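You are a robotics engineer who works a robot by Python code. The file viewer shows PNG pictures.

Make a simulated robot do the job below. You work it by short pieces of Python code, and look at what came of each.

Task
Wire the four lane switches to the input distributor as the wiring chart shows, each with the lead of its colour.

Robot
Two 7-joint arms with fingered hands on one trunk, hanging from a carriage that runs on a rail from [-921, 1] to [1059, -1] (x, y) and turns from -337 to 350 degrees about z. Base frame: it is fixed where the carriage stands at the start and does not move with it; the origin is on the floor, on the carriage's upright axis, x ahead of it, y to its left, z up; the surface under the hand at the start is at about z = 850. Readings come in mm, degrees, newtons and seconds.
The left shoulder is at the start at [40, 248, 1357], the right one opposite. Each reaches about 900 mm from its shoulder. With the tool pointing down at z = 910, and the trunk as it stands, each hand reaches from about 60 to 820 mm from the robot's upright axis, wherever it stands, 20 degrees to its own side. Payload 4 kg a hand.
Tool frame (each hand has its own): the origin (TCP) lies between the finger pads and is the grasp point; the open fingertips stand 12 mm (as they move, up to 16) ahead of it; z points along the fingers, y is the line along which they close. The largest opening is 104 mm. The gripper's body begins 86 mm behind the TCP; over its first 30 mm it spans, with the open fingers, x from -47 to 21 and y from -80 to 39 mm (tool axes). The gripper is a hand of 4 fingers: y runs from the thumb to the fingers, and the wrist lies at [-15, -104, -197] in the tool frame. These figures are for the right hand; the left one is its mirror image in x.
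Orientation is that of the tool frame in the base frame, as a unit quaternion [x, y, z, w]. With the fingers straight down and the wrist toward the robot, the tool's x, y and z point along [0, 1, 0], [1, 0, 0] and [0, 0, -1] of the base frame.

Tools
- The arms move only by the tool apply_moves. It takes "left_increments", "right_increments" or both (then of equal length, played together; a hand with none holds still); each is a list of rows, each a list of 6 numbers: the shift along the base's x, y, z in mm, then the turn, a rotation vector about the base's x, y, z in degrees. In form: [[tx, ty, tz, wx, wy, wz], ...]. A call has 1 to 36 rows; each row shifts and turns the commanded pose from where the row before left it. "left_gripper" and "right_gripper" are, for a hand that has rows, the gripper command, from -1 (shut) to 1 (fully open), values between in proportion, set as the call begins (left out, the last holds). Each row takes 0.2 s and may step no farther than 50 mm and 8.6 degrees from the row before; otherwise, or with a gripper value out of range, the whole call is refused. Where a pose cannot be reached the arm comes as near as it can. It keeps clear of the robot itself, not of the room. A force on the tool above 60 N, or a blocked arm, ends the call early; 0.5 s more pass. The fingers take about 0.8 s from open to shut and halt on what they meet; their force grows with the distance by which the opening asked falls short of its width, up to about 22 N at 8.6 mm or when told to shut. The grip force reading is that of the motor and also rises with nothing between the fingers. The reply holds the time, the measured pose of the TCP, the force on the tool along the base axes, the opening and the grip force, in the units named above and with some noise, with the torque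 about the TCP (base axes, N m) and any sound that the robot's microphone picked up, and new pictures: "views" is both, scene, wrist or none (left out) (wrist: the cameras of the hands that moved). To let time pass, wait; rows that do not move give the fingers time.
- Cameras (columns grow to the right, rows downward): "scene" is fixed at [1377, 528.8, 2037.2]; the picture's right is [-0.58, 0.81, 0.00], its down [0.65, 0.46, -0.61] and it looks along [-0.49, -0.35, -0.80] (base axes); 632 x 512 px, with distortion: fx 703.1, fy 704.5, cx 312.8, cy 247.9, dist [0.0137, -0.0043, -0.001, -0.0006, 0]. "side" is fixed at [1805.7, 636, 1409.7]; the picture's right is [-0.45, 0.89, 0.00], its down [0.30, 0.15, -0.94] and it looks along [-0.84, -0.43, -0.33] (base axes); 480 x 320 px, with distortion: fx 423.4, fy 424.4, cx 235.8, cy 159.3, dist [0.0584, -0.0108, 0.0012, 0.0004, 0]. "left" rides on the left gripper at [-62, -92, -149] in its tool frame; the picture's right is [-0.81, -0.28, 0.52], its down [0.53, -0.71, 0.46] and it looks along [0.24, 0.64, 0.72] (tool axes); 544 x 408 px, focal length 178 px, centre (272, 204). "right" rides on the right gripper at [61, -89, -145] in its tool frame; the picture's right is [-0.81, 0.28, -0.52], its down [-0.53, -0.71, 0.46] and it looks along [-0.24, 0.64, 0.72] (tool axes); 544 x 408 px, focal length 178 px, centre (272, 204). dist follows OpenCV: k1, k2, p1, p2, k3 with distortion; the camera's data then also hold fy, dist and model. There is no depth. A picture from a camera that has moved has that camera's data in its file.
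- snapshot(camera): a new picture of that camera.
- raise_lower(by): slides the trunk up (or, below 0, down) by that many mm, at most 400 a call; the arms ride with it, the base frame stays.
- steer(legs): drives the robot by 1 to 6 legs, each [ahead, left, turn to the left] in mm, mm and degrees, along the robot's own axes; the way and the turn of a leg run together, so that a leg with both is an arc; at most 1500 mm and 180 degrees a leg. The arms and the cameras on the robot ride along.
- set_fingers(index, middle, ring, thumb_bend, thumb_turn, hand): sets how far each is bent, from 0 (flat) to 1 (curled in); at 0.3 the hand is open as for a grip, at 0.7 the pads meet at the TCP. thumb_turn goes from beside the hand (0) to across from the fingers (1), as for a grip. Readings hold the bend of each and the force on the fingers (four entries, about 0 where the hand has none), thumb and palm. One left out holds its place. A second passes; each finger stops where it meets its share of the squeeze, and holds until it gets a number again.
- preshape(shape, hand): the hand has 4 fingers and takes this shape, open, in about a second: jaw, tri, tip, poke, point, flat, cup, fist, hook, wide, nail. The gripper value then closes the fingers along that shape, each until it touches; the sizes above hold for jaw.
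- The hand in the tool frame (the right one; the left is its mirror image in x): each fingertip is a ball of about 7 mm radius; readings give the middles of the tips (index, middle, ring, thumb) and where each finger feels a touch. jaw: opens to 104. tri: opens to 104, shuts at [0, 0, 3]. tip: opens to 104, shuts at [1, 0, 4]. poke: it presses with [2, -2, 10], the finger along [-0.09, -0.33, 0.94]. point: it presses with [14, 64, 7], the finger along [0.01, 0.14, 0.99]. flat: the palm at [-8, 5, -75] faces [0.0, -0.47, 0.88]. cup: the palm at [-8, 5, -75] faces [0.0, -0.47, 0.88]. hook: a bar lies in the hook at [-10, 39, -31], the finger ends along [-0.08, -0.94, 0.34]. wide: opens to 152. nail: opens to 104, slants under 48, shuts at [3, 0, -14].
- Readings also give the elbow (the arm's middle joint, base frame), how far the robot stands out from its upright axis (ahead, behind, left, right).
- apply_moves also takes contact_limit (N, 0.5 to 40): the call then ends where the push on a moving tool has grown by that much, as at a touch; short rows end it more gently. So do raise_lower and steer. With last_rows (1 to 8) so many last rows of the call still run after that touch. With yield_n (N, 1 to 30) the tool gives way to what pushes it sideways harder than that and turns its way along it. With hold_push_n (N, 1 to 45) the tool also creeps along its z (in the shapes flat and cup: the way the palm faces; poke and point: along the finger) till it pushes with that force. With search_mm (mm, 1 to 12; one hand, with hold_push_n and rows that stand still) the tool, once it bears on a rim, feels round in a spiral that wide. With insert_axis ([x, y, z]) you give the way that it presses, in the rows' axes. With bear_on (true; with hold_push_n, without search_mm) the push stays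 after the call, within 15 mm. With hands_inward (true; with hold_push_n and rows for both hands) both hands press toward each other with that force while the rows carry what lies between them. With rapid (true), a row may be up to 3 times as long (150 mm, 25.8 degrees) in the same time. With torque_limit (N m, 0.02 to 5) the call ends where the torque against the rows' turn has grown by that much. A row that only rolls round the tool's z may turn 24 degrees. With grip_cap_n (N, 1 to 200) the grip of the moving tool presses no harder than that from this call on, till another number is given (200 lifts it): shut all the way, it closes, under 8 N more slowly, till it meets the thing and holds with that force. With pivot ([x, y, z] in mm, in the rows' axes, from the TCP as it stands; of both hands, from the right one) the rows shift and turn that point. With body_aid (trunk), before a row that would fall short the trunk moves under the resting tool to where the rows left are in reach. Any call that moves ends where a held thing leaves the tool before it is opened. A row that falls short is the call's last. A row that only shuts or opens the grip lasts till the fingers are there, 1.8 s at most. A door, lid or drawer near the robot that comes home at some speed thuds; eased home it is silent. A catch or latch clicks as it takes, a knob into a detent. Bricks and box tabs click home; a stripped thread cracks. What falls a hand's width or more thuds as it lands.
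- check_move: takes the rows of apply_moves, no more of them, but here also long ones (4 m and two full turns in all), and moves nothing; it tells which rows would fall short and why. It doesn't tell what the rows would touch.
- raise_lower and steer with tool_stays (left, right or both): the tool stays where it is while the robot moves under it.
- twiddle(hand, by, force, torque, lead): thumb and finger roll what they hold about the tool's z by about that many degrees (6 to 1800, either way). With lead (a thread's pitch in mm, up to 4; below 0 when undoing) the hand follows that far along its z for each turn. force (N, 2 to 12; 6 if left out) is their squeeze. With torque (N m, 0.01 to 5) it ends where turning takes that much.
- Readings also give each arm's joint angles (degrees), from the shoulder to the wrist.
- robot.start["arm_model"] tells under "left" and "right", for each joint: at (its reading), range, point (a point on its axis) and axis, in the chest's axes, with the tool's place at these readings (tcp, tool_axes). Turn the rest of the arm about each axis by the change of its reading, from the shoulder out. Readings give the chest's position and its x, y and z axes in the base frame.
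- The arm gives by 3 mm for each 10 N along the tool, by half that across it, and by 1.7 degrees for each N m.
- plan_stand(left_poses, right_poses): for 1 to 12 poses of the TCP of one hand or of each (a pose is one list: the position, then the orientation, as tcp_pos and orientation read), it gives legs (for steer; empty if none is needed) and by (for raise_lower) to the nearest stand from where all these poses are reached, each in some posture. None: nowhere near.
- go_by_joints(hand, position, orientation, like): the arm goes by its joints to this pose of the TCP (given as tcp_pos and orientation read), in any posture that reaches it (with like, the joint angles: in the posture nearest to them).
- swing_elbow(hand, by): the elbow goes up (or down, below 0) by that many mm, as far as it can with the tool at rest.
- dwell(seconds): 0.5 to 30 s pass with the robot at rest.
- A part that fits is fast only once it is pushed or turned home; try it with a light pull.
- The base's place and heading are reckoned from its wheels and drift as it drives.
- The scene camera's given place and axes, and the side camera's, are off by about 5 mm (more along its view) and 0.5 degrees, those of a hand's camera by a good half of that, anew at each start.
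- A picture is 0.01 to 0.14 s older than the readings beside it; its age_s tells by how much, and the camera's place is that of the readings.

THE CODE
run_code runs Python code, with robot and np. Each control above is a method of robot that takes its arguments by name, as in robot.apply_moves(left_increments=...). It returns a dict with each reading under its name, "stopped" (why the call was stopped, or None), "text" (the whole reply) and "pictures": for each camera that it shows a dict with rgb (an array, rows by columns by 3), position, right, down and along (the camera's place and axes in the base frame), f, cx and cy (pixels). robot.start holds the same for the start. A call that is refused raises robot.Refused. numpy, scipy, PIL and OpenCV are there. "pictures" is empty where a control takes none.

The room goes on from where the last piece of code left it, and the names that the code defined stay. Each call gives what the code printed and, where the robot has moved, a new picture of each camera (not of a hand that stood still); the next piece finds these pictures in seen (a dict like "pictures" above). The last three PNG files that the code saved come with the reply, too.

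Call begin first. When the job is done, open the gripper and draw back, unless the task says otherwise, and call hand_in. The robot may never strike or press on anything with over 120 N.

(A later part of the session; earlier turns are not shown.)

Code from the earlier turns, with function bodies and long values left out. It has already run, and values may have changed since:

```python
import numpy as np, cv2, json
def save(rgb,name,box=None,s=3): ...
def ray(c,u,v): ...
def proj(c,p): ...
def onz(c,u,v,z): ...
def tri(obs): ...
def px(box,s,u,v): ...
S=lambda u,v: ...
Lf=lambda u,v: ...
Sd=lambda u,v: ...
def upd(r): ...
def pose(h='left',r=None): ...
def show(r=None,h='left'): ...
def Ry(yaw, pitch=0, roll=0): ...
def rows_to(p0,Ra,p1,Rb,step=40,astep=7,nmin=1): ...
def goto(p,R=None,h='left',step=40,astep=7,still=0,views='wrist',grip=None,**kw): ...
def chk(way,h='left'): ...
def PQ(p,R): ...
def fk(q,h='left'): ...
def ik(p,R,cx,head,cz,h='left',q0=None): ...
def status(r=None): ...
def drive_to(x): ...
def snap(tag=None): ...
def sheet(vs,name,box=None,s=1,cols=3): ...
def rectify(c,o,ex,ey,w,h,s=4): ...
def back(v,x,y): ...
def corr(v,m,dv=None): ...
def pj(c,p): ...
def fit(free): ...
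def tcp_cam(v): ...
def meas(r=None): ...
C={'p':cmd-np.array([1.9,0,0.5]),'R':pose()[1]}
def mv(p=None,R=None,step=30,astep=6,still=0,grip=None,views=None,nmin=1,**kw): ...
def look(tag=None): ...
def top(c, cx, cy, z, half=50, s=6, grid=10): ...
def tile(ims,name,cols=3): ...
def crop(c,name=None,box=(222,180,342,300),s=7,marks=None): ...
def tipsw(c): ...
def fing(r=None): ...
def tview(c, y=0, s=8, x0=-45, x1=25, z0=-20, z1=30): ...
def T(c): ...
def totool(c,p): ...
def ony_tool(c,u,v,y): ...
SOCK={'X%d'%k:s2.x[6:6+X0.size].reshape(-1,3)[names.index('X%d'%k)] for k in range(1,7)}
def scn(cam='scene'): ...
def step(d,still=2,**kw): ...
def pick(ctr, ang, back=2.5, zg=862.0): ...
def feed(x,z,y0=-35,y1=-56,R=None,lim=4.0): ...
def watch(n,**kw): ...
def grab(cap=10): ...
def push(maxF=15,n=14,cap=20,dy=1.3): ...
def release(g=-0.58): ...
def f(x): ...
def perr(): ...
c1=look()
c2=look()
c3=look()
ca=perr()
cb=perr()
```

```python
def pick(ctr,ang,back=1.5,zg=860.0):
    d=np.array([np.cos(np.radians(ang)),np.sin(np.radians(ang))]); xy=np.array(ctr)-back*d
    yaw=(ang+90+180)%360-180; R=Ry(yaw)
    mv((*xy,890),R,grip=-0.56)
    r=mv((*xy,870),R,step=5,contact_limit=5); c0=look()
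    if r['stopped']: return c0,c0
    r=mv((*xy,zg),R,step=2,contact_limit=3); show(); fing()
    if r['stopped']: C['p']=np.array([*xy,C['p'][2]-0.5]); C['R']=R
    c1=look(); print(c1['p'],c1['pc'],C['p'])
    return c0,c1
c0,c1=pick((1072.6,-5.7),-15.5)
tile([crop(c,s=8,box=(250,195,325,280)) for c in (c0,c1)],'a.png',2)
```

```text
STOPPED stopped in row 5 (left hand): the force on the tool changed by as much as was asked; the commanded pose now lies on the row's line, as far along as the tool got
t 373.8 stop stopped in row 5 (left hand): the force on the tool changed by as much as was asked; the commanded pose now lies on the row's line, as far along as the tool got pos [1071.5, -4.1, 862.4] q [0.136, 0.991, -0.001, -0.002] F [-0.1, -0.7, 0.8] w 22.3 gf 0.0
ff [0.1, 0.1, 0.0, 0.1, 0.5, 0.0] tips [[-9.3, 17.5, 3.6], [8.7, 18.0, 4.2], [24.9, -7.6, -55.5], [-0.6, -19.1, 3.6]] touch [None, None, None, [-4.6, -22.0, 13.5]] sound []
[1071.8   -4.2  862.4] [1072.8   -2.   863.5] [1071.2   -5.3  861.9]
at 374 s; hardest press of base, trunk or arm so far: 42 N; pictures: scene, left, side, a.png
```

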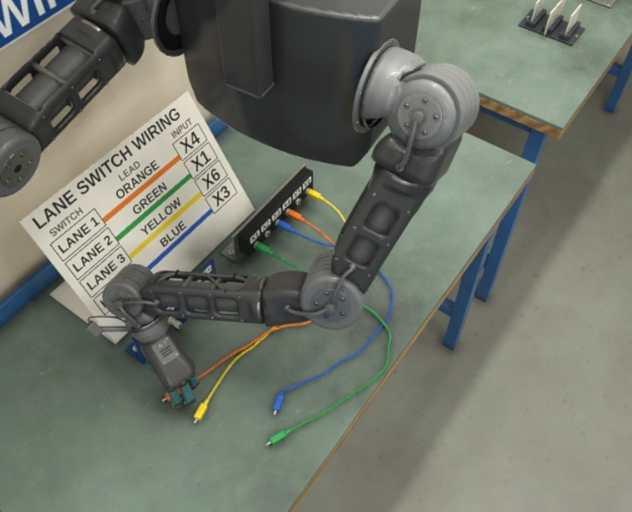

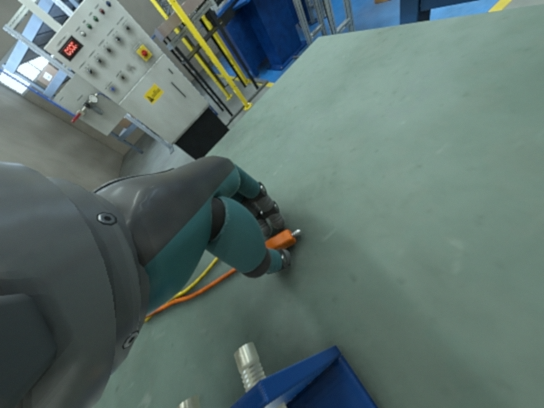

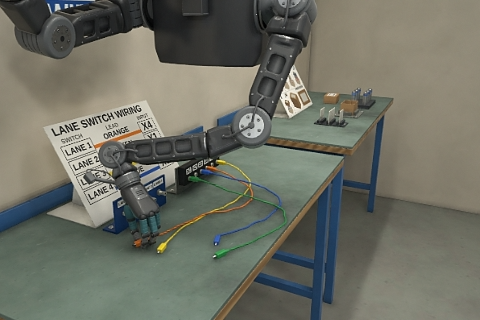

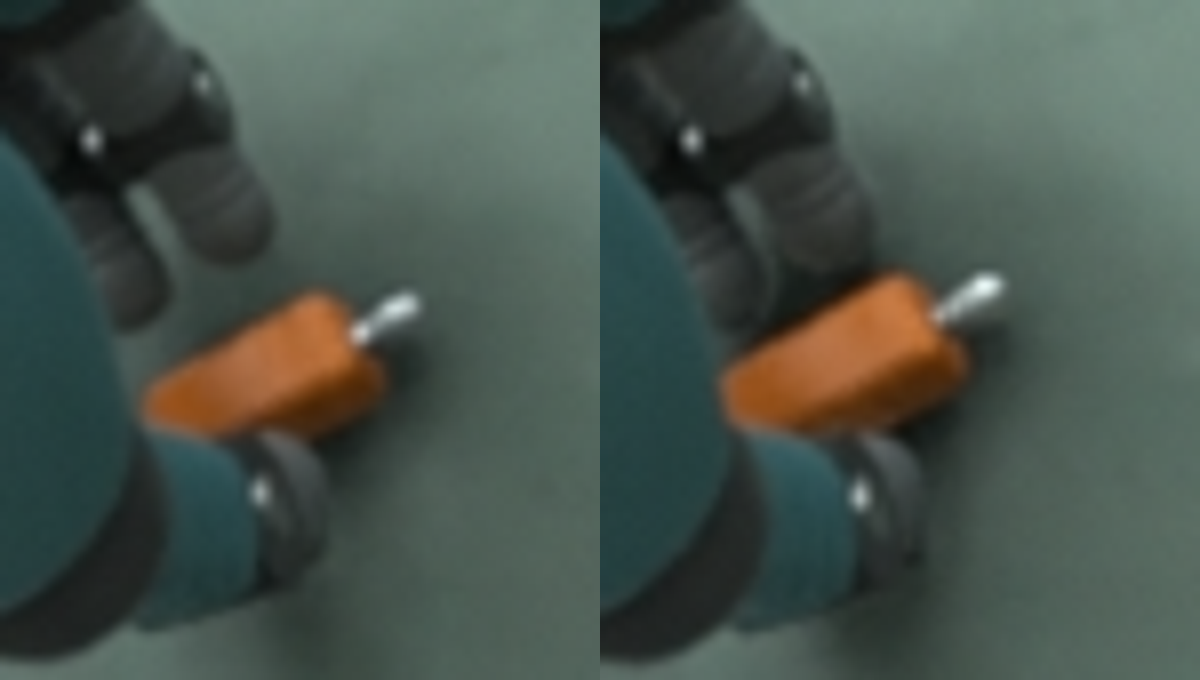

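```python
mv(C['p']+[0,-0.7,-0.7])
c1,c2=grab()
sk=SOCK['L1']
mv((1060,30,925),Ry(50),step=15,astep=5)
mv((1030,20,925),Ry(0),step=15,astep=5)
r=mv((sk[0]+1,-22,sk[2]+6.8),Ry(0),step=8); show(); fing()
c3=perr(); status()
tile([tview(c,-1.5) for c in (c1,c2,c3)],'c.png',3)
tile([crop(c3,marks=[sk,sk+[0,10,0],sk+[0,20,0],sk+[0,30,0]],s=8,box=(245,175,365,280))],'a.png',1)
```

```text
t 376.6 stop None pos [1070.5, -3.5, 861.8] q [0.136, 0.991, -0.001, -0.001] F [1.1, -0.5, 2.2] w 7.9 gf 9.8
ff [5.5, 5.6, 0.0, 0.0, 11.9, 0.0] tips [[-7.1, 11.0, 3.9], [8.0, 9.3, 4.6], [24.4, -7.6, -62.8], [0.0, -12.2, 3.0]] touch [[-7.9, 7.2, 4.8], [7.9, 6.3, 3.9], None, [-1.3, -7.7, 3.7]] sound []
ff [4.6, 5.5, 0.1, 0.1, 10.1, 0.1] tips [[-7.1, 11.0, 3.9], [8.0, 9.3, 4.6], [25.0, -4.9, -65.9], [0.0, -12.2, 3.0]] touch [[-8.4, 6.1, 3.9], [8.0, 4.8, 4.1], None, [0.4, -6.4, 3.6]] sound []
t 385.1 stop None pos [1025.4, -20.0, 905.2] q [0.709, 0.705, 0.002, 0.001] F [-0.2, 0.1, 1.0] w 6.9 gf 10.1
ff [5.5, 5.2, 0.0, 0.0, 10.7, 0.1] tips [[-9.7, 10.4, 3.6], [8.0, 10.2, 3.8], [26.3, -3.7, -65.6], [-1.0, -11.5, 2.3]] touch [[-9.8, 6.2, 3.8], [7.8, 4.3, 4.8], None, [-0.9, -6.9, 3.1]] sound []
cmd [1025.7  -22.   904.8] read [1025.5  -20.1  905.2] cam [1026.7  -20.3  904.8] rot err [-0.1 -0.1 -0.2] [ 0.1 -0.2 -0.3]
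base [698.3, -4.2, 5.4] chest [698.5, -0.2, 1418.0] out [806.0, 94.0, 363.0, 319.0] Relb [1081.5, -230.7, 1355.1] Lelb [972.4, 321.3, 1225.3] q [55.8, 13.6, -115.1, 106.6, 10.1, -83.6, 110.0]
at 386 s; hardest press of base, trunk or arm so far: 42 N; pictures: scene, left, side, c.png, a.png
```

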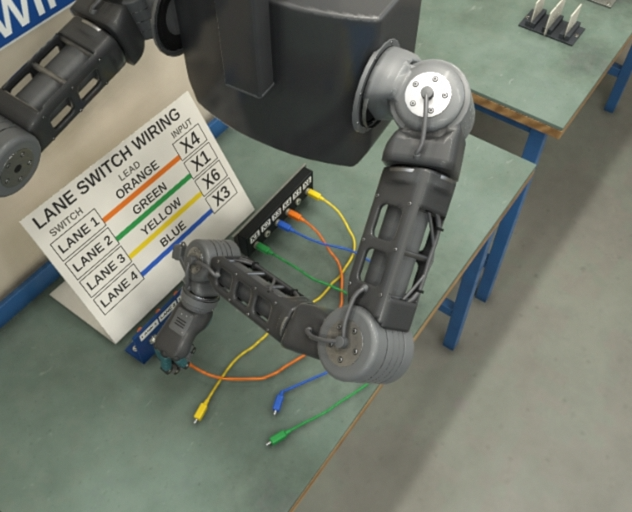

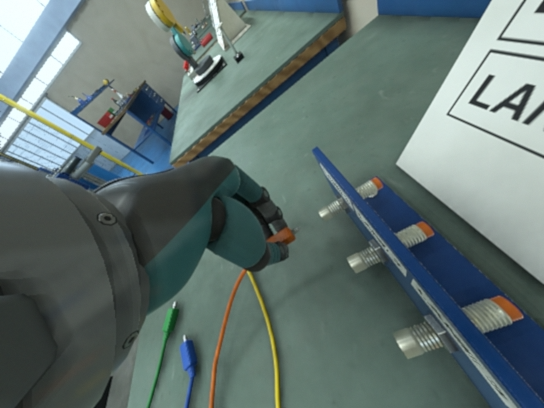

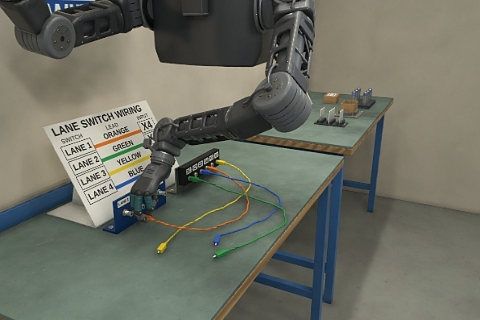

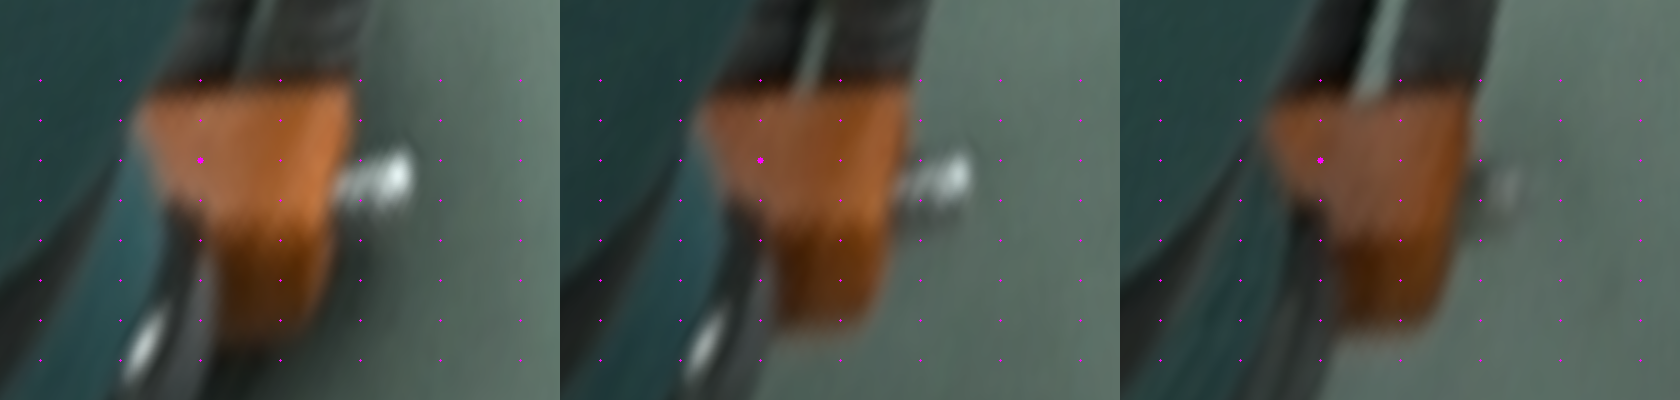

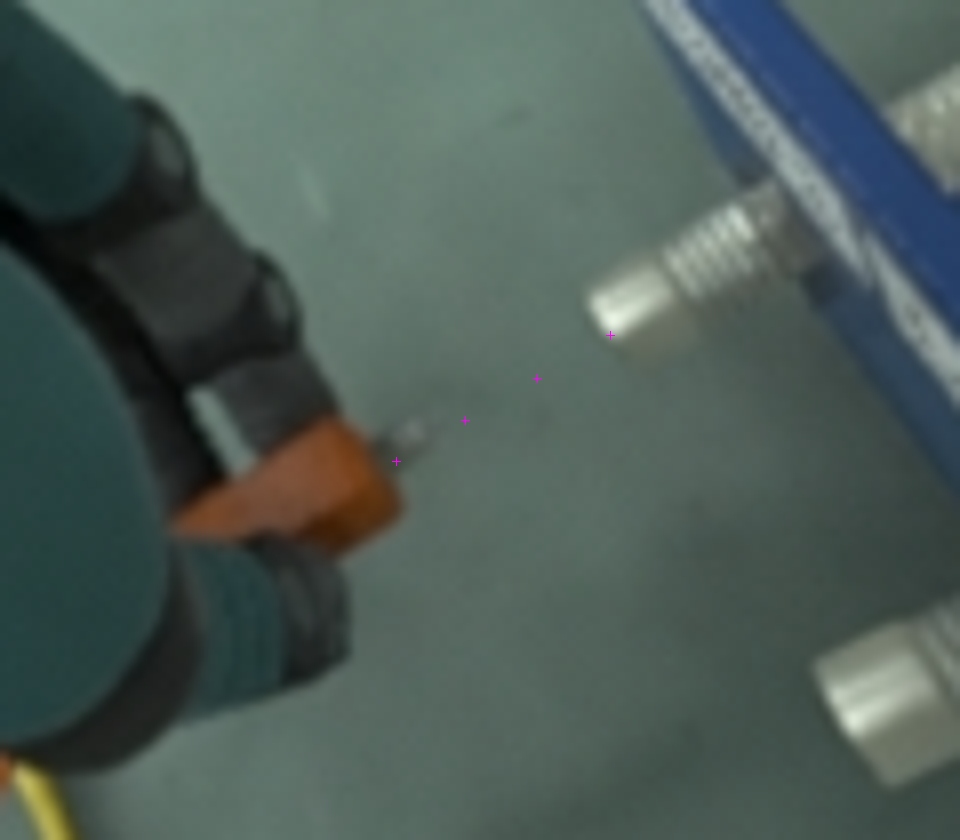

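```python
r=feed(sk[0]+0.9,904.3,y0=-38,y1=-58,lim=3.0,R=Ry(-2.5))
c6=perr()
tile([crop(c,s=8,box=(255,190,335,270),marks=[sk]) for c in (c3,c6)],'a.png',2)
```

```text
STOPPED stopped in row 13 (left hand): the force on the tool changed by as much as was asked; the commanded pose now lies on the row's line, as far along as the tool got
t 389.7 stop stopped in row 13 (left hand): the force on the tool changed by as much as was asked; the commanded pose now lies on the row's line, as far along as the tool got pos [1026.4, -44.8, 905.2] q [0.722, 0.692, 0.0, 0.001] F [0.3, 1.6, 0.0] w 5.7 gf 10.0
ff [5.2, 3.2, 0.1, 0.1, 8.7, 0.0] tips [[-9.4, 10.3, 4.5], [7.6, 8.1, 3.2], [26.3, -3.7, -65.6], [-2.6, -9.4, 3.3]] touch [[-9.0, 4.3, 4.4], [7.9, 5.2, 3.0], None, [-1.6, -8.1, 2.7]] sound []
cmd [1025.6  -44.8  904.3] read [1026.   -45.4  904.4] cam [1026.1  -44.6  904.8] rot err [ 0. -0.  0.] [ 0.2 -0.   0.1]
at 390 s; hardest press of base, trunk or arm so far: 42 N; pictures: scene, left, side, a.png
```

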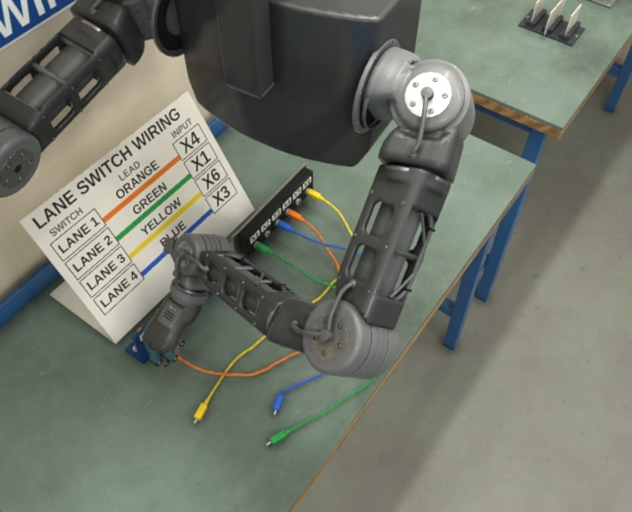

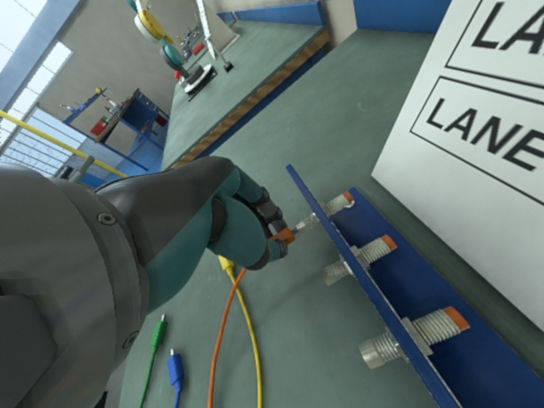

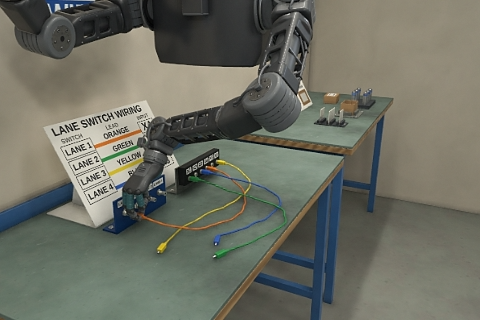

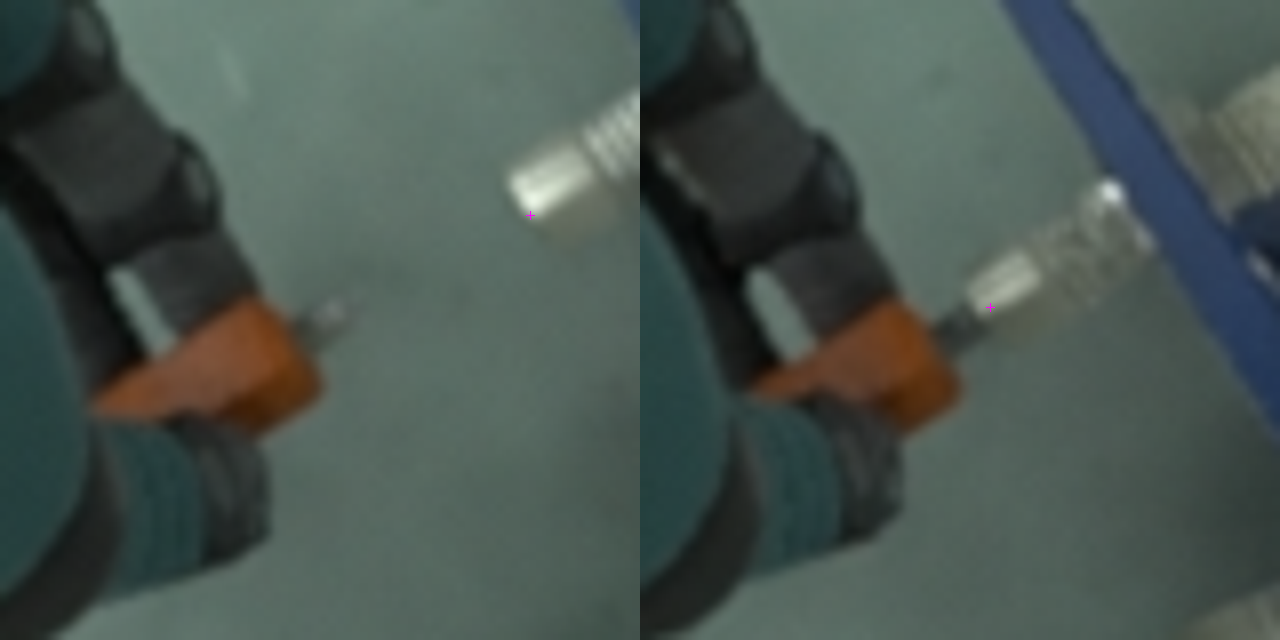

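```python
ok=push(maxF=5.5,n=5,cap=20); fing()
c7=perr()
tile([crop(c,s=8,box=(255,190,335,270),marks=[sk]) for c in (c6,c7)],'a.png',2)
```

```text
pos [1026.2, -45.7, 904.0] F [0.99, 2.12, -0.16] tq [0.03, -0.02, 0.0] ff [5.7, 3.4] 8.5 []
pos [1026.4, -46.0, 906.2] F [0.11, 3.53, -0.47] tq [0.05, 0.01, 0.0] ff [5.2, 3.6] 8.6 []
pos [1027.0, -46.7, 904.0] F [1.2, 4.36, 0.12] tq [0.0, 0.02, 0.04] ff [10.3, 8.6] 18.2 []
pos [1027.4, -46.8, 904.2] F [2.26, 5.68, 0.57] tq [0.01, 0.0, 0.03] ff [10.7, 9.0] 18.4 []
ff [10.7, 9.0, 0.0, 0.0, 18.4, 0.1] tips [[-9.2, 8.1, 3.3], [8.3, 8.6, 3.8], [25.2, -3.7, -65.1], [0.1, -10.0, 2.0]] touch [[-8.9, 4.9, 3.7], [8.6, 6.0, 3.2], None, [-0.1, -7.0, 1.4]] sound []
cmd [1026.2  -50.   904.2] read [1027.4  -46.8  904.2] cam [1027.7  -46.1  904.2] rot err [ 0.3 -0.1  0.2] [ 0.3 -0.   0.2]
at 394 s; hardest press of base, trunk or arm so far: 42 N; pictures: scene, side, a.png
```

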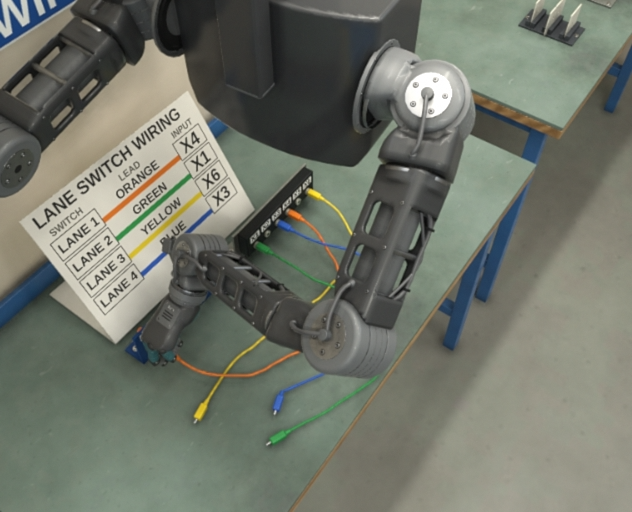

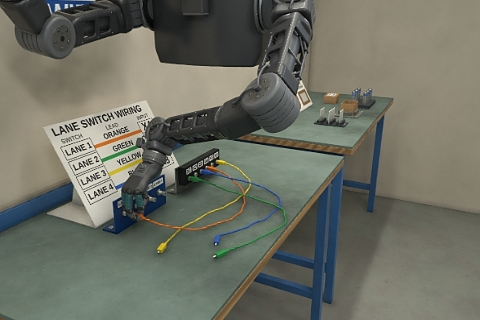

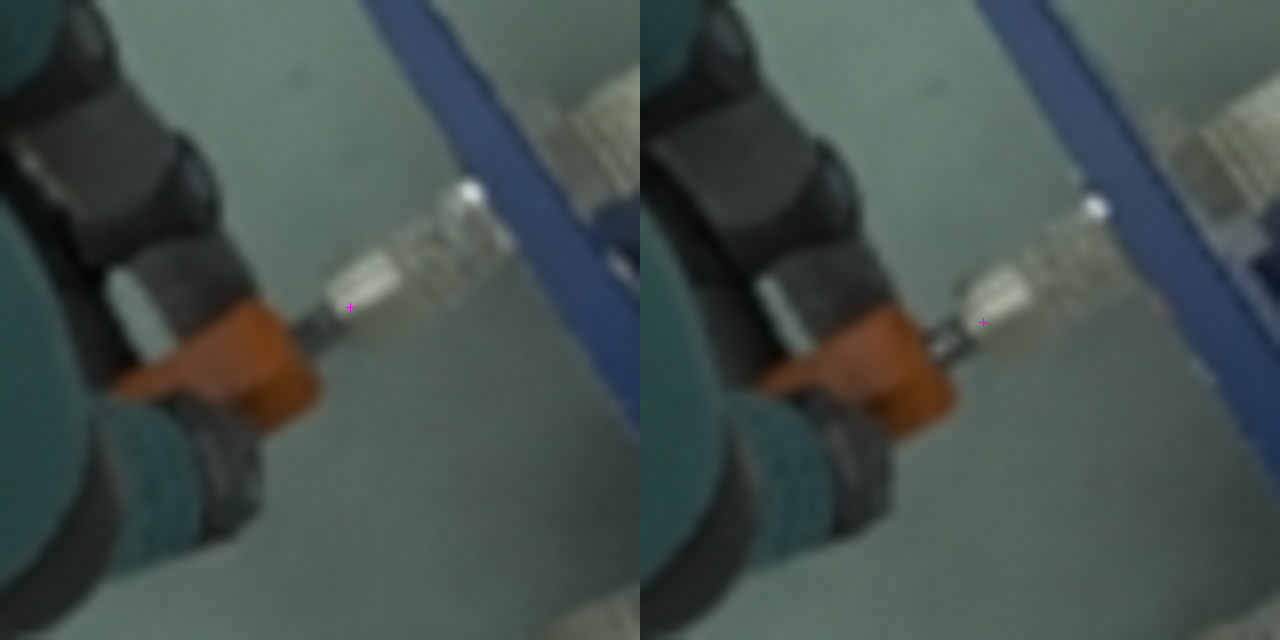

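```python
step([0.5,0,0,0,0,1.5]); C['R']=Ry(-1)
ok=push(maxF=13.5,n=10,cap=20); print(ok); fing()
if ok: r=step([0,-1.0,0])
c7=perr()
tile([crop(c,s=8,box=(255,190,335,270),marks=[sk]) for c in (c6,c7)],'a.png',2)
```

```text
pos [1026.0, -47.3, 903.8] F [1.46, 4.48, -0.01] tq [0.01, 0.03, 0.04] ff [10.3, 8.9] 18.9 []
pos [1027.6, -48.4, 903.0] F [-0.22, 6.45, 0.19] tq [0.01, -0.01, 0.01] ff [9.3, 9.3] 19.1 []
pos [1027.7, -48.8, 905.5] F [0.43, 8.13, 0.56] tq [0.04, 0.02, 0.03] ff [9.3, 9.3] 19.3 []
pos [1027.6, -49.1, 905.6] F [-0.4, 8.98, -0.21] tq [0.03, 0.03, -0.01] ff [9.1, 9.2] 19.4 []
pos [1028.2, -50.4, 904.0] F [0.0, 11.0, 1.01] tq [0.05, 0.01, -0.02] ff [9.2, 9.0] 19.1 []
pos [1028.3, -50.8, 904.2] F [-0.32, 11.22, 0.64] tq [0.06, 0.03, 0.02] ff [9.2, 8.5] 18.6 []
pos [1027.1, -50.0, 904.1] F [-1.04, 12.4, 1.2] tq [0.03, 0.01, -0.03] ff [8.8, 8.4] 19.2 []
pos [1028.0, -55.4, 905.6] F [-0.51, 11.5, -0.05] tq [0.03, -0.01, -0.05] ff [9.5, 8.3] 19.2 ['heard: snap']
True
ff [9.5, 8.3, 0.0, 0.0, 19.2, 0.0] tips [[-9.2, 8.1, 3.3], [7.9, 8.4, 2.6], [25.2, -3.7, -65.1], [-0.9, -9.7, 2.4]] touch [[-9.2, 5.5, 3.3], [8.3, 5.3, 3.2], None, [-1.4, -7.9, 2.9]] sound ['heard: snap']
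pos [1027.8, -55.5, 905.4] F [-0.97, 10.81, 0.37] tq [0.02, 0.02, -0.03] ff [9.8, 8.6] 20.1 []
cmd [1026.7  -60.1  904.8] read [1027.8  -55.5  905.4] cam [1027.9  -54.1  904.7] rot err [ 0.4  0.  -0.1] [ 0.5  0.2 -0.1]
at 401 s; hardest press of base, trunk or arm so far: 42 N; pictures: scene, left, side, a.png
```

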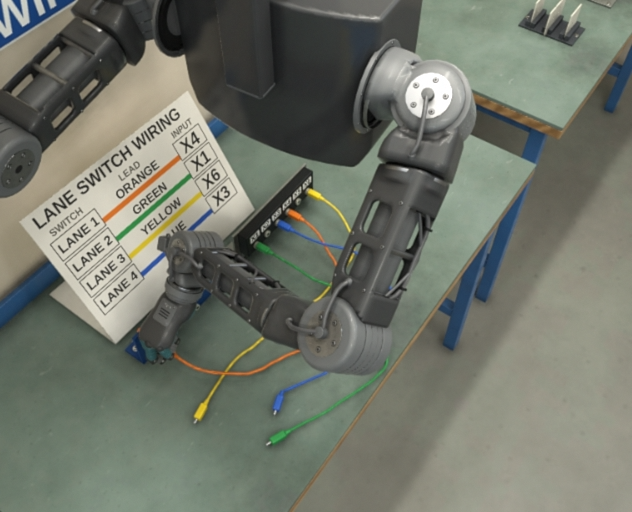

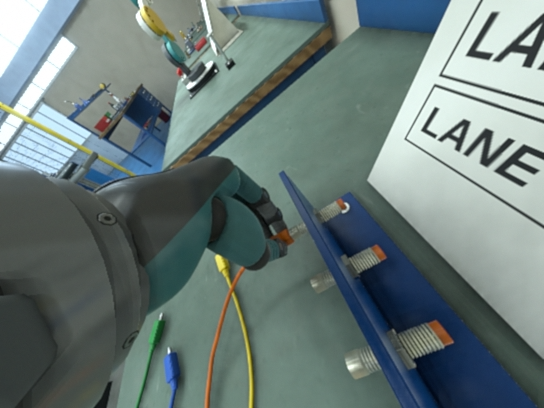

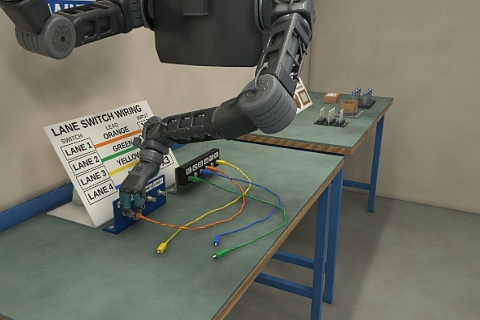

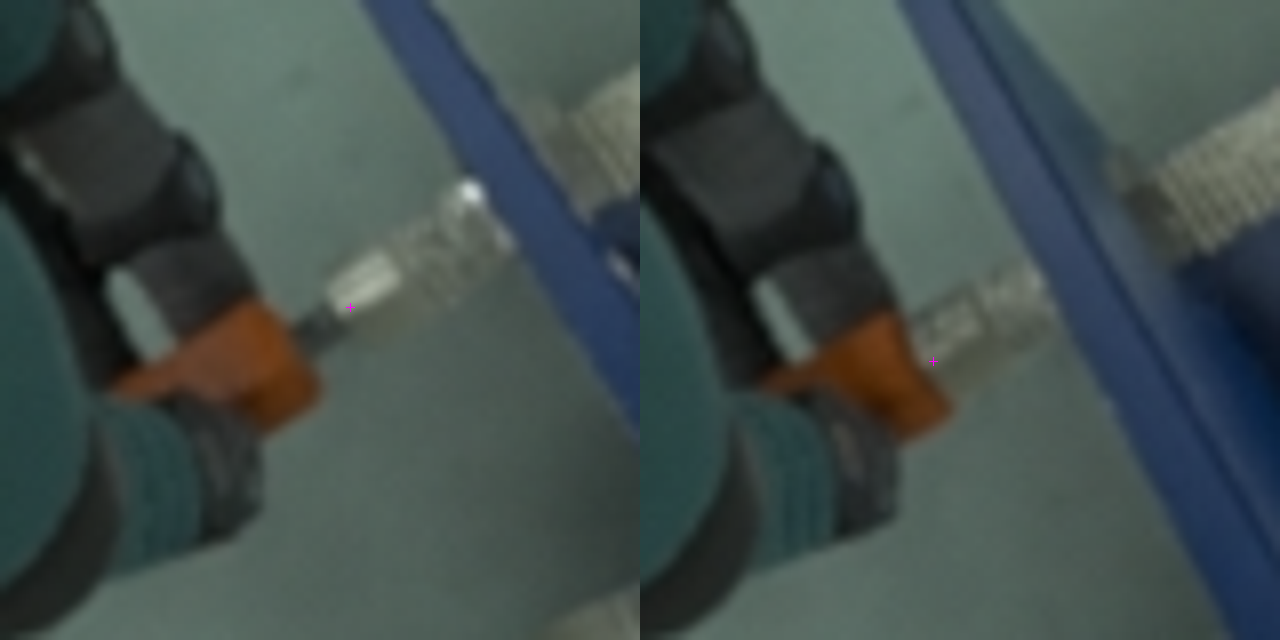

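```python
release(g=-0.56)
r=mv((1070,70,990),Ry(0)); ca=look()
r=mv((1040,170,1010),Ry(0)); cb=look()
tile([top(c,960,70,854,160,2.8,grid=20) for c in (ca,cb)],'a.png',2)
save(ca['rgb'],'b.png',(250,80,544,408),3)
status()
```

```text
pos [1027.8, -55.8, 905.2] F [-1.55, 13.27, 1.55] tq [0.02, 0.03, -0.02] ff [9.8, 8.5] 20.2 []
pos [1027.8, -55.6, 905.3] F [-1.24, 12.03, 1.09] tq [0.0, 0.02, -0.05] ff [9.9, 8.5] 20.3 []
pos [1027.5, -55.1, 905.4] F [-1.37, 7.96, 0.19] tq [0.02, -0.02, -0.05] ff [10.3, 8.2] 19.8 []
pos [1026.9, -53.9, 903.8] F [-1.02, 6.39, -0.04] tq [0.04, -0.01, -0.05] ff [10.2, 8.0] 19.9 []
pos [1026.6, -54.0, 904.1] F [-1.27, 3.21, 0.84] tq [-0.01, 0.01, -0.08] ff [7.2, 5.1] 13.7 []
pos [1026.1, -53.7, 905.3] F [-0.83, -0.65, -0.36] tq [0.0, -0.02, -0.04] ff [7.0, 5.3] 12.9 []
pos [1026.2, -53.5, 905.3] F [-1.35, -3.05, -0.53] tq [-0.02, 0.01, -0.04] ff [6.4, 4.7] 12.5 []
pos [1026.3, -53.8, 905.4] F [-1.58, -1.96, -0.19] tq [0.01, 0.03, -0.03] ff [6.4, 4.5] 12.6 []
pos [1026.6, -53.7, 905.4] F [-0.47, -0.61, 0.01] tq [0.03, 0.01, 0.03] ff [0.1, 0.0] 0.0 []
ff [0.1, 0.0, 0.0, 0.0, 0.0, 0.1] tips [[-9.1, 18.8, 4.2], [8.4, 18.3, 4.3], [25.0, -6.6, -54.9], [-0.3, -18.3, 3.4]] touch None sound []
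t 409.7 stop None pos [1027.2, -48.2, 918.2] q [0.715, 0.699, 0.0, 0.0] F [-0.8, -0.2, 0.1] w 22.4 gf 0.1
t 411.1 stop None pos [1028.8, -33.9, 955.6] q [0.715, 0.699, -0.001, 0.001] F [0.2, 0.4, 0.4] w 22.4 gf 0.0
off by [-2.9 -3.  -0.2]
base [698.3, -4.1, 5.4] chest [699.5, -0.9, 1415.0] out [806.0, 94.0, 568.0, 318.0] Relb [1081.1, -229.5, 1350.1] Lelb [893.5, 512.0, 1338.8] q [72.3, 53.7, -116.7, 137.0, 12.6, -73.7, 98.8]
at 415 s; hardest press of base, trunk or arm so far: 42 N; pictures: scene, left, side, a.png, b.png
```

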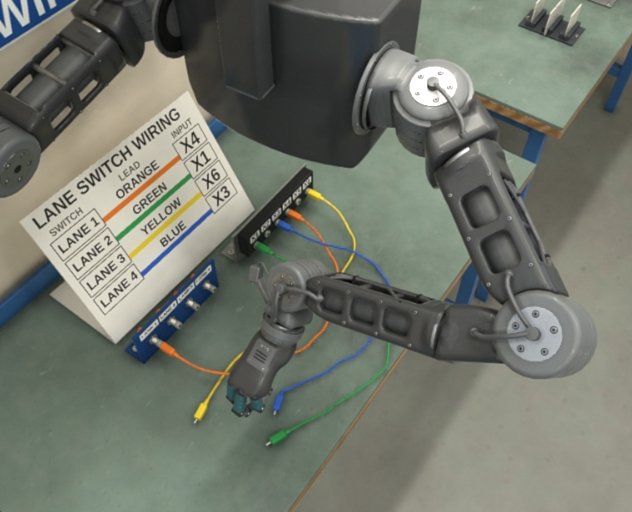

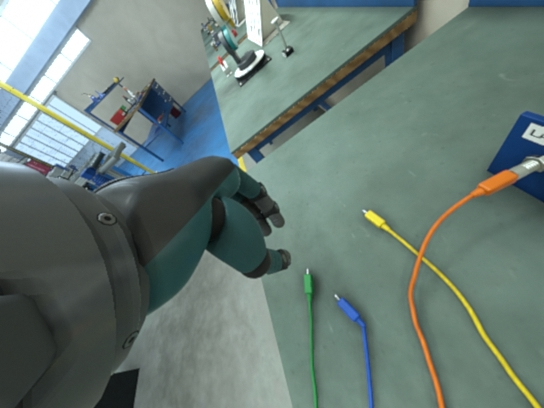

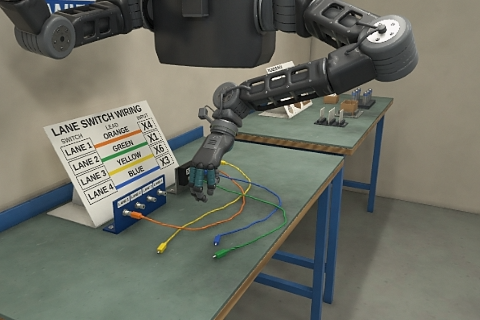

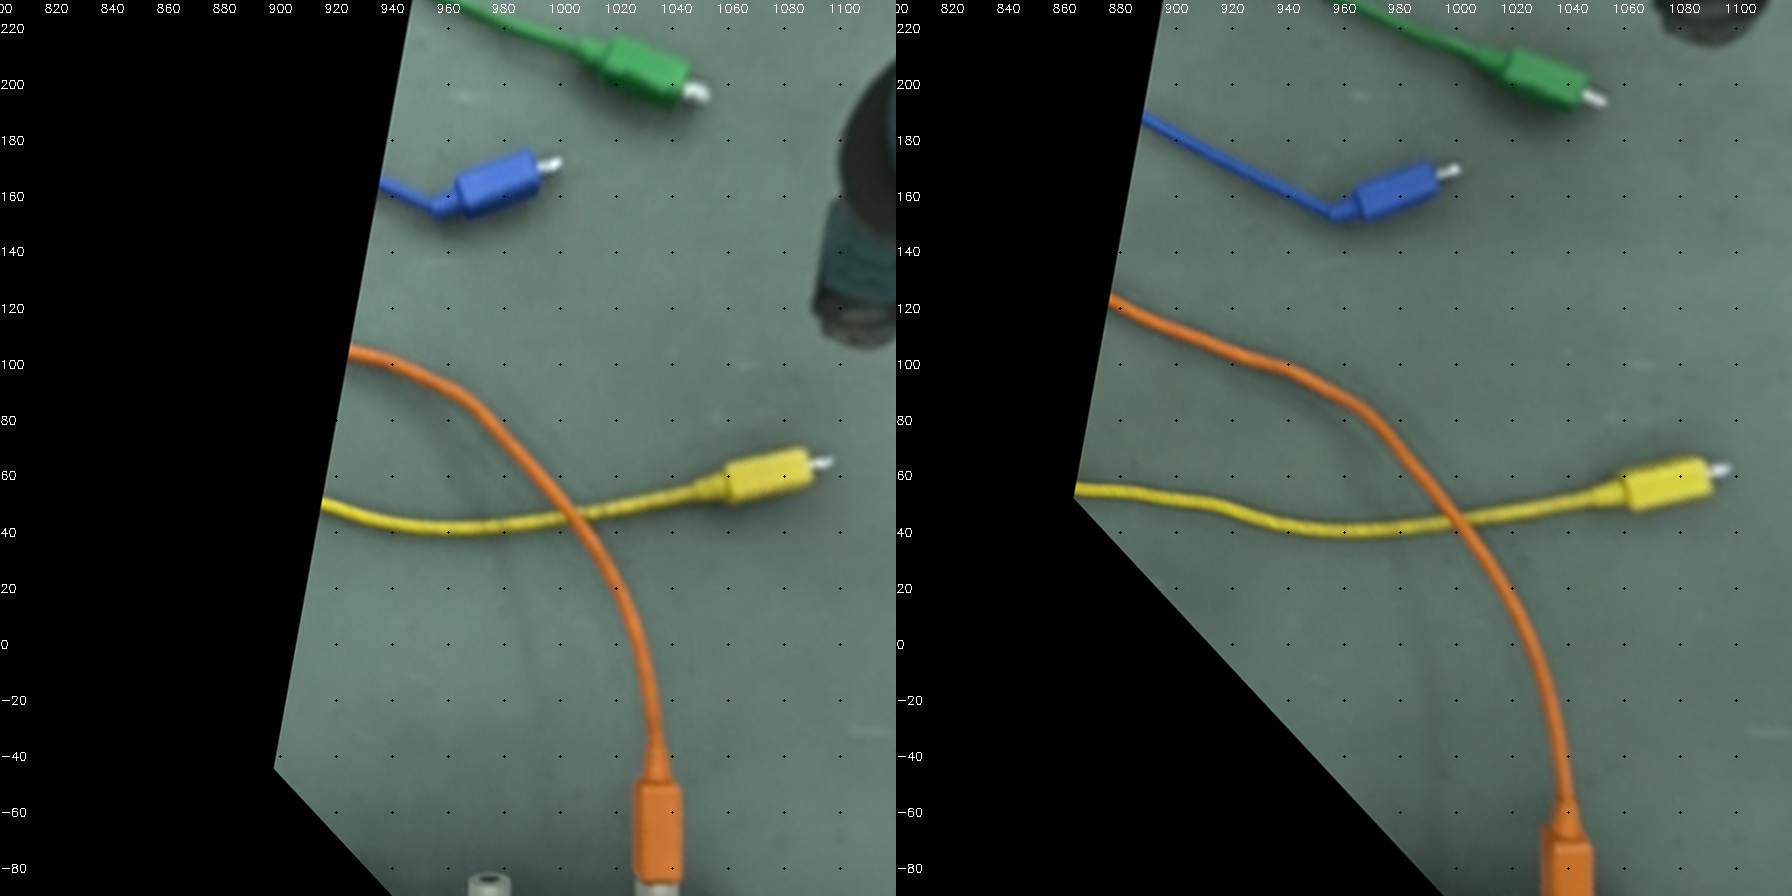

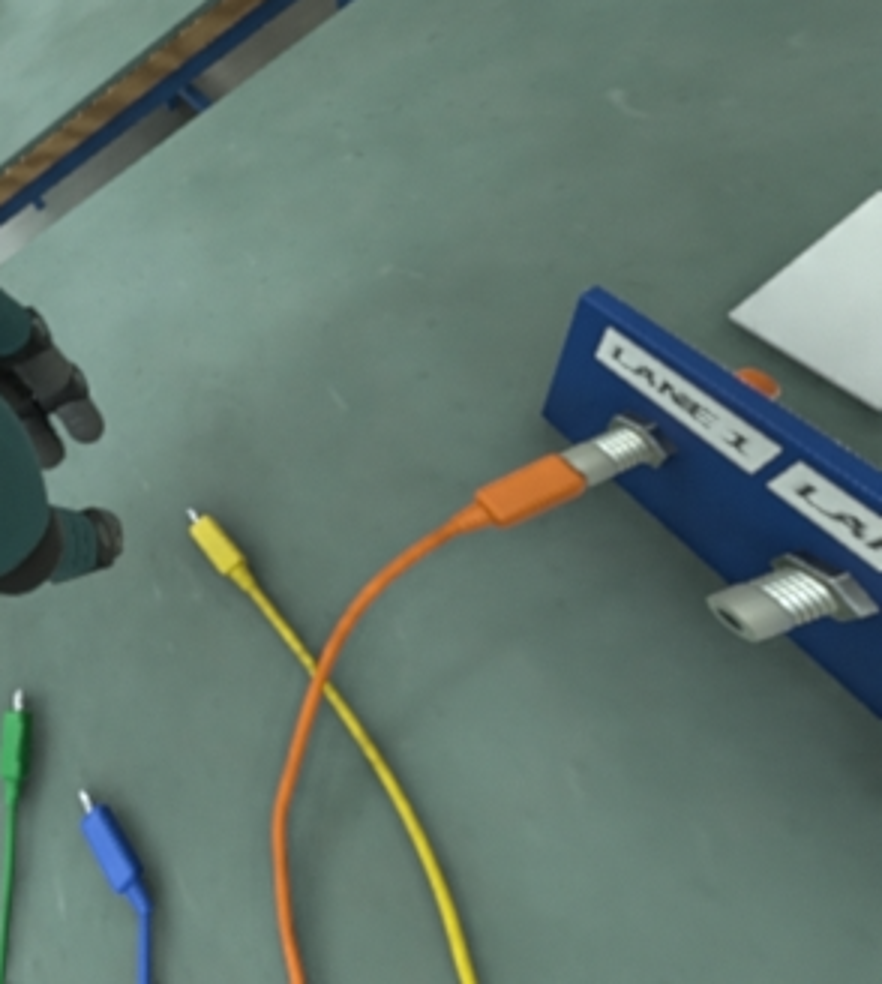

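```python
mv((1000,100,950),Ry(0))
chk([((970,70,930),Ry(45)),((950,42,900),Ry(85)),((950,42,861),Ry(85)),((820,70,861),Ry(75))])
chk([((970,70,930),Ry(-45)),((950,42,900),Ry(-95)),((950,42,861),Ry(-95)),((820,70,861),Ry(-100))])
status()
```

```text
off by [-1.8 -3.5  1.6]
every row is in reach
left fingertips at the last pose, as now bent (base frame): [[835.0, 88.0, 856.0], [818.0, 92.0, 857.0], [796.0, 72.0, 915.0], [817.0, 54.0, 857.0]]
every row is in reach
left fingertips at the last pose, as now bent (base frame): [[810.0, 55.0, 856.0], [828.0, 53.0, 857.0], [847.0, 75.0, 915.0], [825.0, 91.0, 857.0]]
base [698.2, -4.1, 5.4] chest [699.1, 0.5, 1414.5] out [806.0, 94.0, 498.0, 318.0] Relb [1081.1, -229.5, 1350.1] Lelb [934.1, 441.3, 1267.4] q [60.5, 37.1, -117.7, 129.0, 4.5, -83.3, 107.5]
at 416 s; hardest press of base, trunk or arm so far: 42 N; pictures: scene, left, side
```

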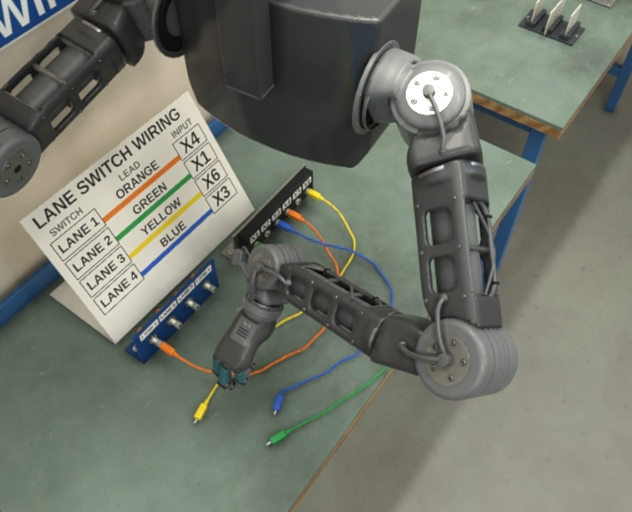

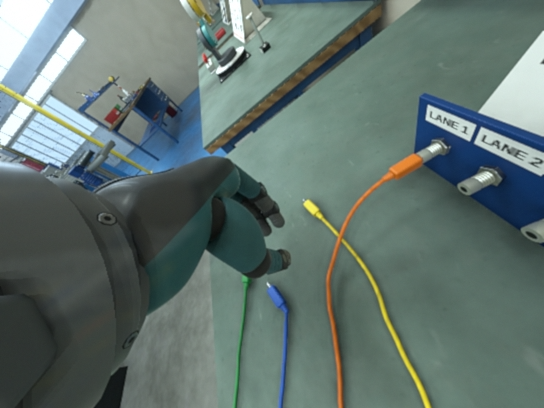

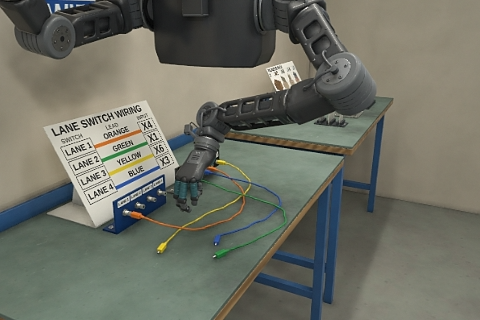

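```python
def resync():
    c=perr(); C['p']=(c['p']+c['pc'])/2; return c
resync()
mv((970,70,930),Ry(45))
mv((948,42,900),Ry(85)); ca=resync(); status()
r=mv((948,41.5,870),step=5,contact_limit=4)
r=mv((948,41.5,859),step=1.5,contact_limit=3); show(); fing()
cb=perr()
tile([top(ca,960,45,852.5,50,6),crop(cb,s=5,marks=tipsw(cb)[[0,1,3]])],'a.png',2)
```

```text
cmd [1000.  100.  950.] read [998.4  96.8 951.9] cam [1000.2   97.6  952.4] rot err [-0.2  0.  -0.2] [-0.2  0.  -0.2]
off by [ 8.  10.3  5.9]
cmd [948.  42. 900.] read [956.2  52.4 906. ] cam [957.2  54.9 904.6] rot err [ -0.3   0.4 -12. ] [ -0.2   0.4 -11.9]
base [698.3, -4.2, 5.4] chest [698.3, -1.4, 1416.6] out [806.0, 94.0, 337.0, 319.0] Relb [1080.2, -227.4, 1355.7] Lelb [948.9, 298.4, 1193.2] q [48.4, 9.6, -108.7, 102.5, 38.8, -115.2, 172.2]
STOPPED stopped in row 8 (left hand): the force on the tool changed by as much as was asked; the commanded pose now lies on the row's line, as far along as the tool got
t 424.4 stop stopped in row 8 (left hand): the force on the tool changed by as much as was asked; the commanded pose now lies on the row's line, as far along as the tool got pos [946.5, 38.7, 863.4] q [0.147, 0.989, -0.002, -0.003] F [0.1, 0.5, 0.6] w 22.4 gf 0.1
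ff [0.2, 0.0, 0.1, 0.0, 0.4, 0.0] tips [[-9.1, 18.8, 4.2], [8.4, 18.3, 4.3], [25.0, -6.6, -54.9], [-0.3, -18.3, 3.4]] touch [None, None, None, [-4.0, -22.6, 12.4]] sound []
cmd [946.5  38.7 863.4] read [948.4  38.9 863.2] cam [949.   41.2 862.3] rot err [-0.1 -0.1 -0.2] [0. 0. 0.]
at 425 s; hardest press of base, trunk or arm so far: 42 N; pictures: scene, left, side, a.png
```

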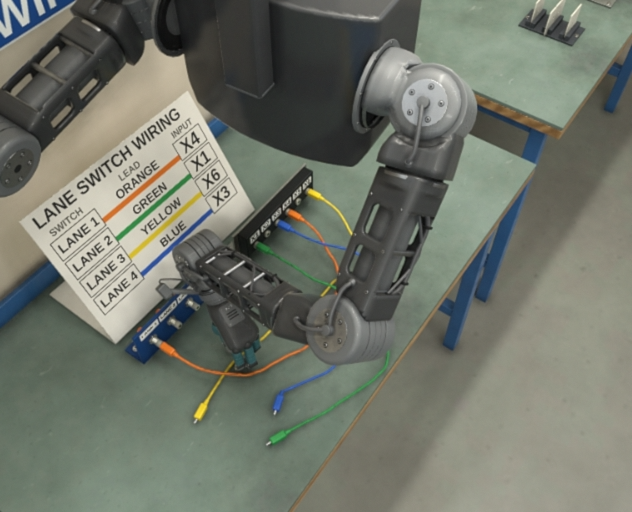

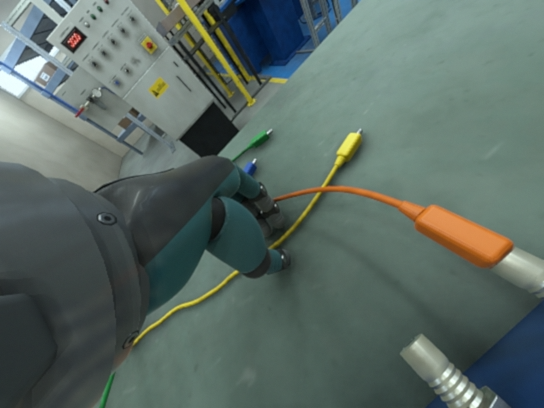

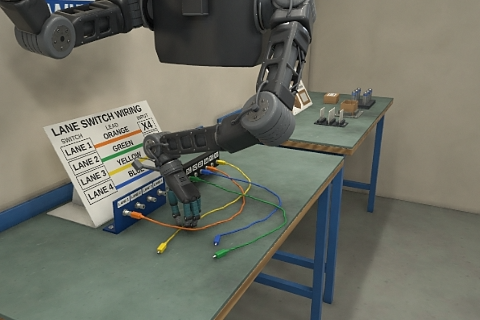

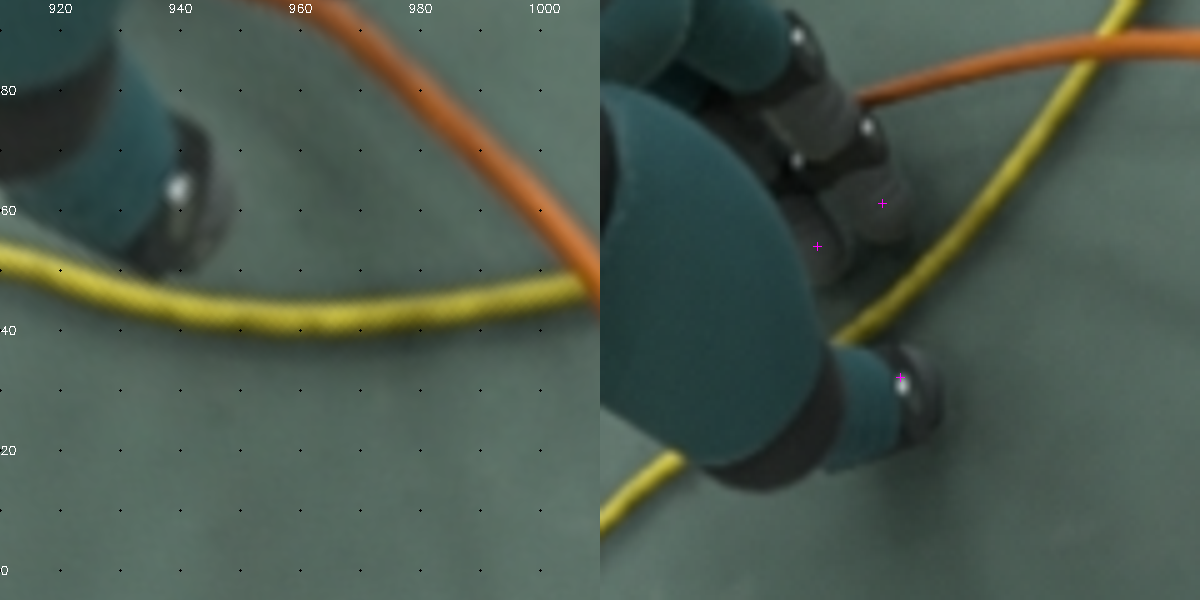

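```python
C['p']=np.array([948.2,39.8,863]); C['R']=Ry(73)
mv((948.2,41,861))
r=mv(grip=-1,still=5,grip_cap_n=8); show(); fing()
r=mv((908,48,862),step=6); show(); fing(); status()
ca=perr()
save(ca['rgb'],'a.png',(200,100,460,320),4)
```

```text
t 427.1 stop None pos [948.2, 41.9, 862.6] q [0.148, 0.989, -0.003, -0.003] F [0.0, -0.1, 7.2] w 0.2 gf 8.0
ff [0.0, 1.8, 0.1, 0.0, 1.3, 0.0] tips [[-8.3, 0.9, 2.8], [9.2, 2.4, 4.7], [24.4, -7.4, -55.8], [-0.9, -6.4, 4.0]] touch [None, [12.0, 1.0, 12.5], None, [-2.4, -9.0, 11.6]] sound []
t 429.0 stop None pos [911.6, 47.6, 862.6] q [0.148, 0.989, -0.003, 0.0] F [2.8, -0.1, 5.7] w 0.2 gf 8.2
ff [0.0, 2.5, 0.1, 0.0, 0.1, 0.0] tips [[-7.9, -1.3, 2.6], [6.8, 2.4, 4.6], [25.6, -3.7, -65.5], [-1.8, -4.4, 3.7]] touch [None, [11.0, 0.9, 12.8], None, None] sound []
base [698.3, -4.2, 5.4] chest [699.4, -0.5, 1416.2] out [806.0, 94.0, 332.0, 319.0] Relb [1080.2, -227.4, 1355.7] Lelb [912.5, 289.4, 1157.8] q [38.7, 9.0, -109.5, 98.9, 29.8, -114.9, 172.8]
cmd [908.  48. 862.] read [911.5  47.7 862.5] cam [911.8  48.9 863.6] rot err [-0.3  0.1  0. ] [-0.3  0.1 -0. ]
at 429 s; hardest press of base, trunk or arm so far: 42 N; pictures: scene, left, side, a.png
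```

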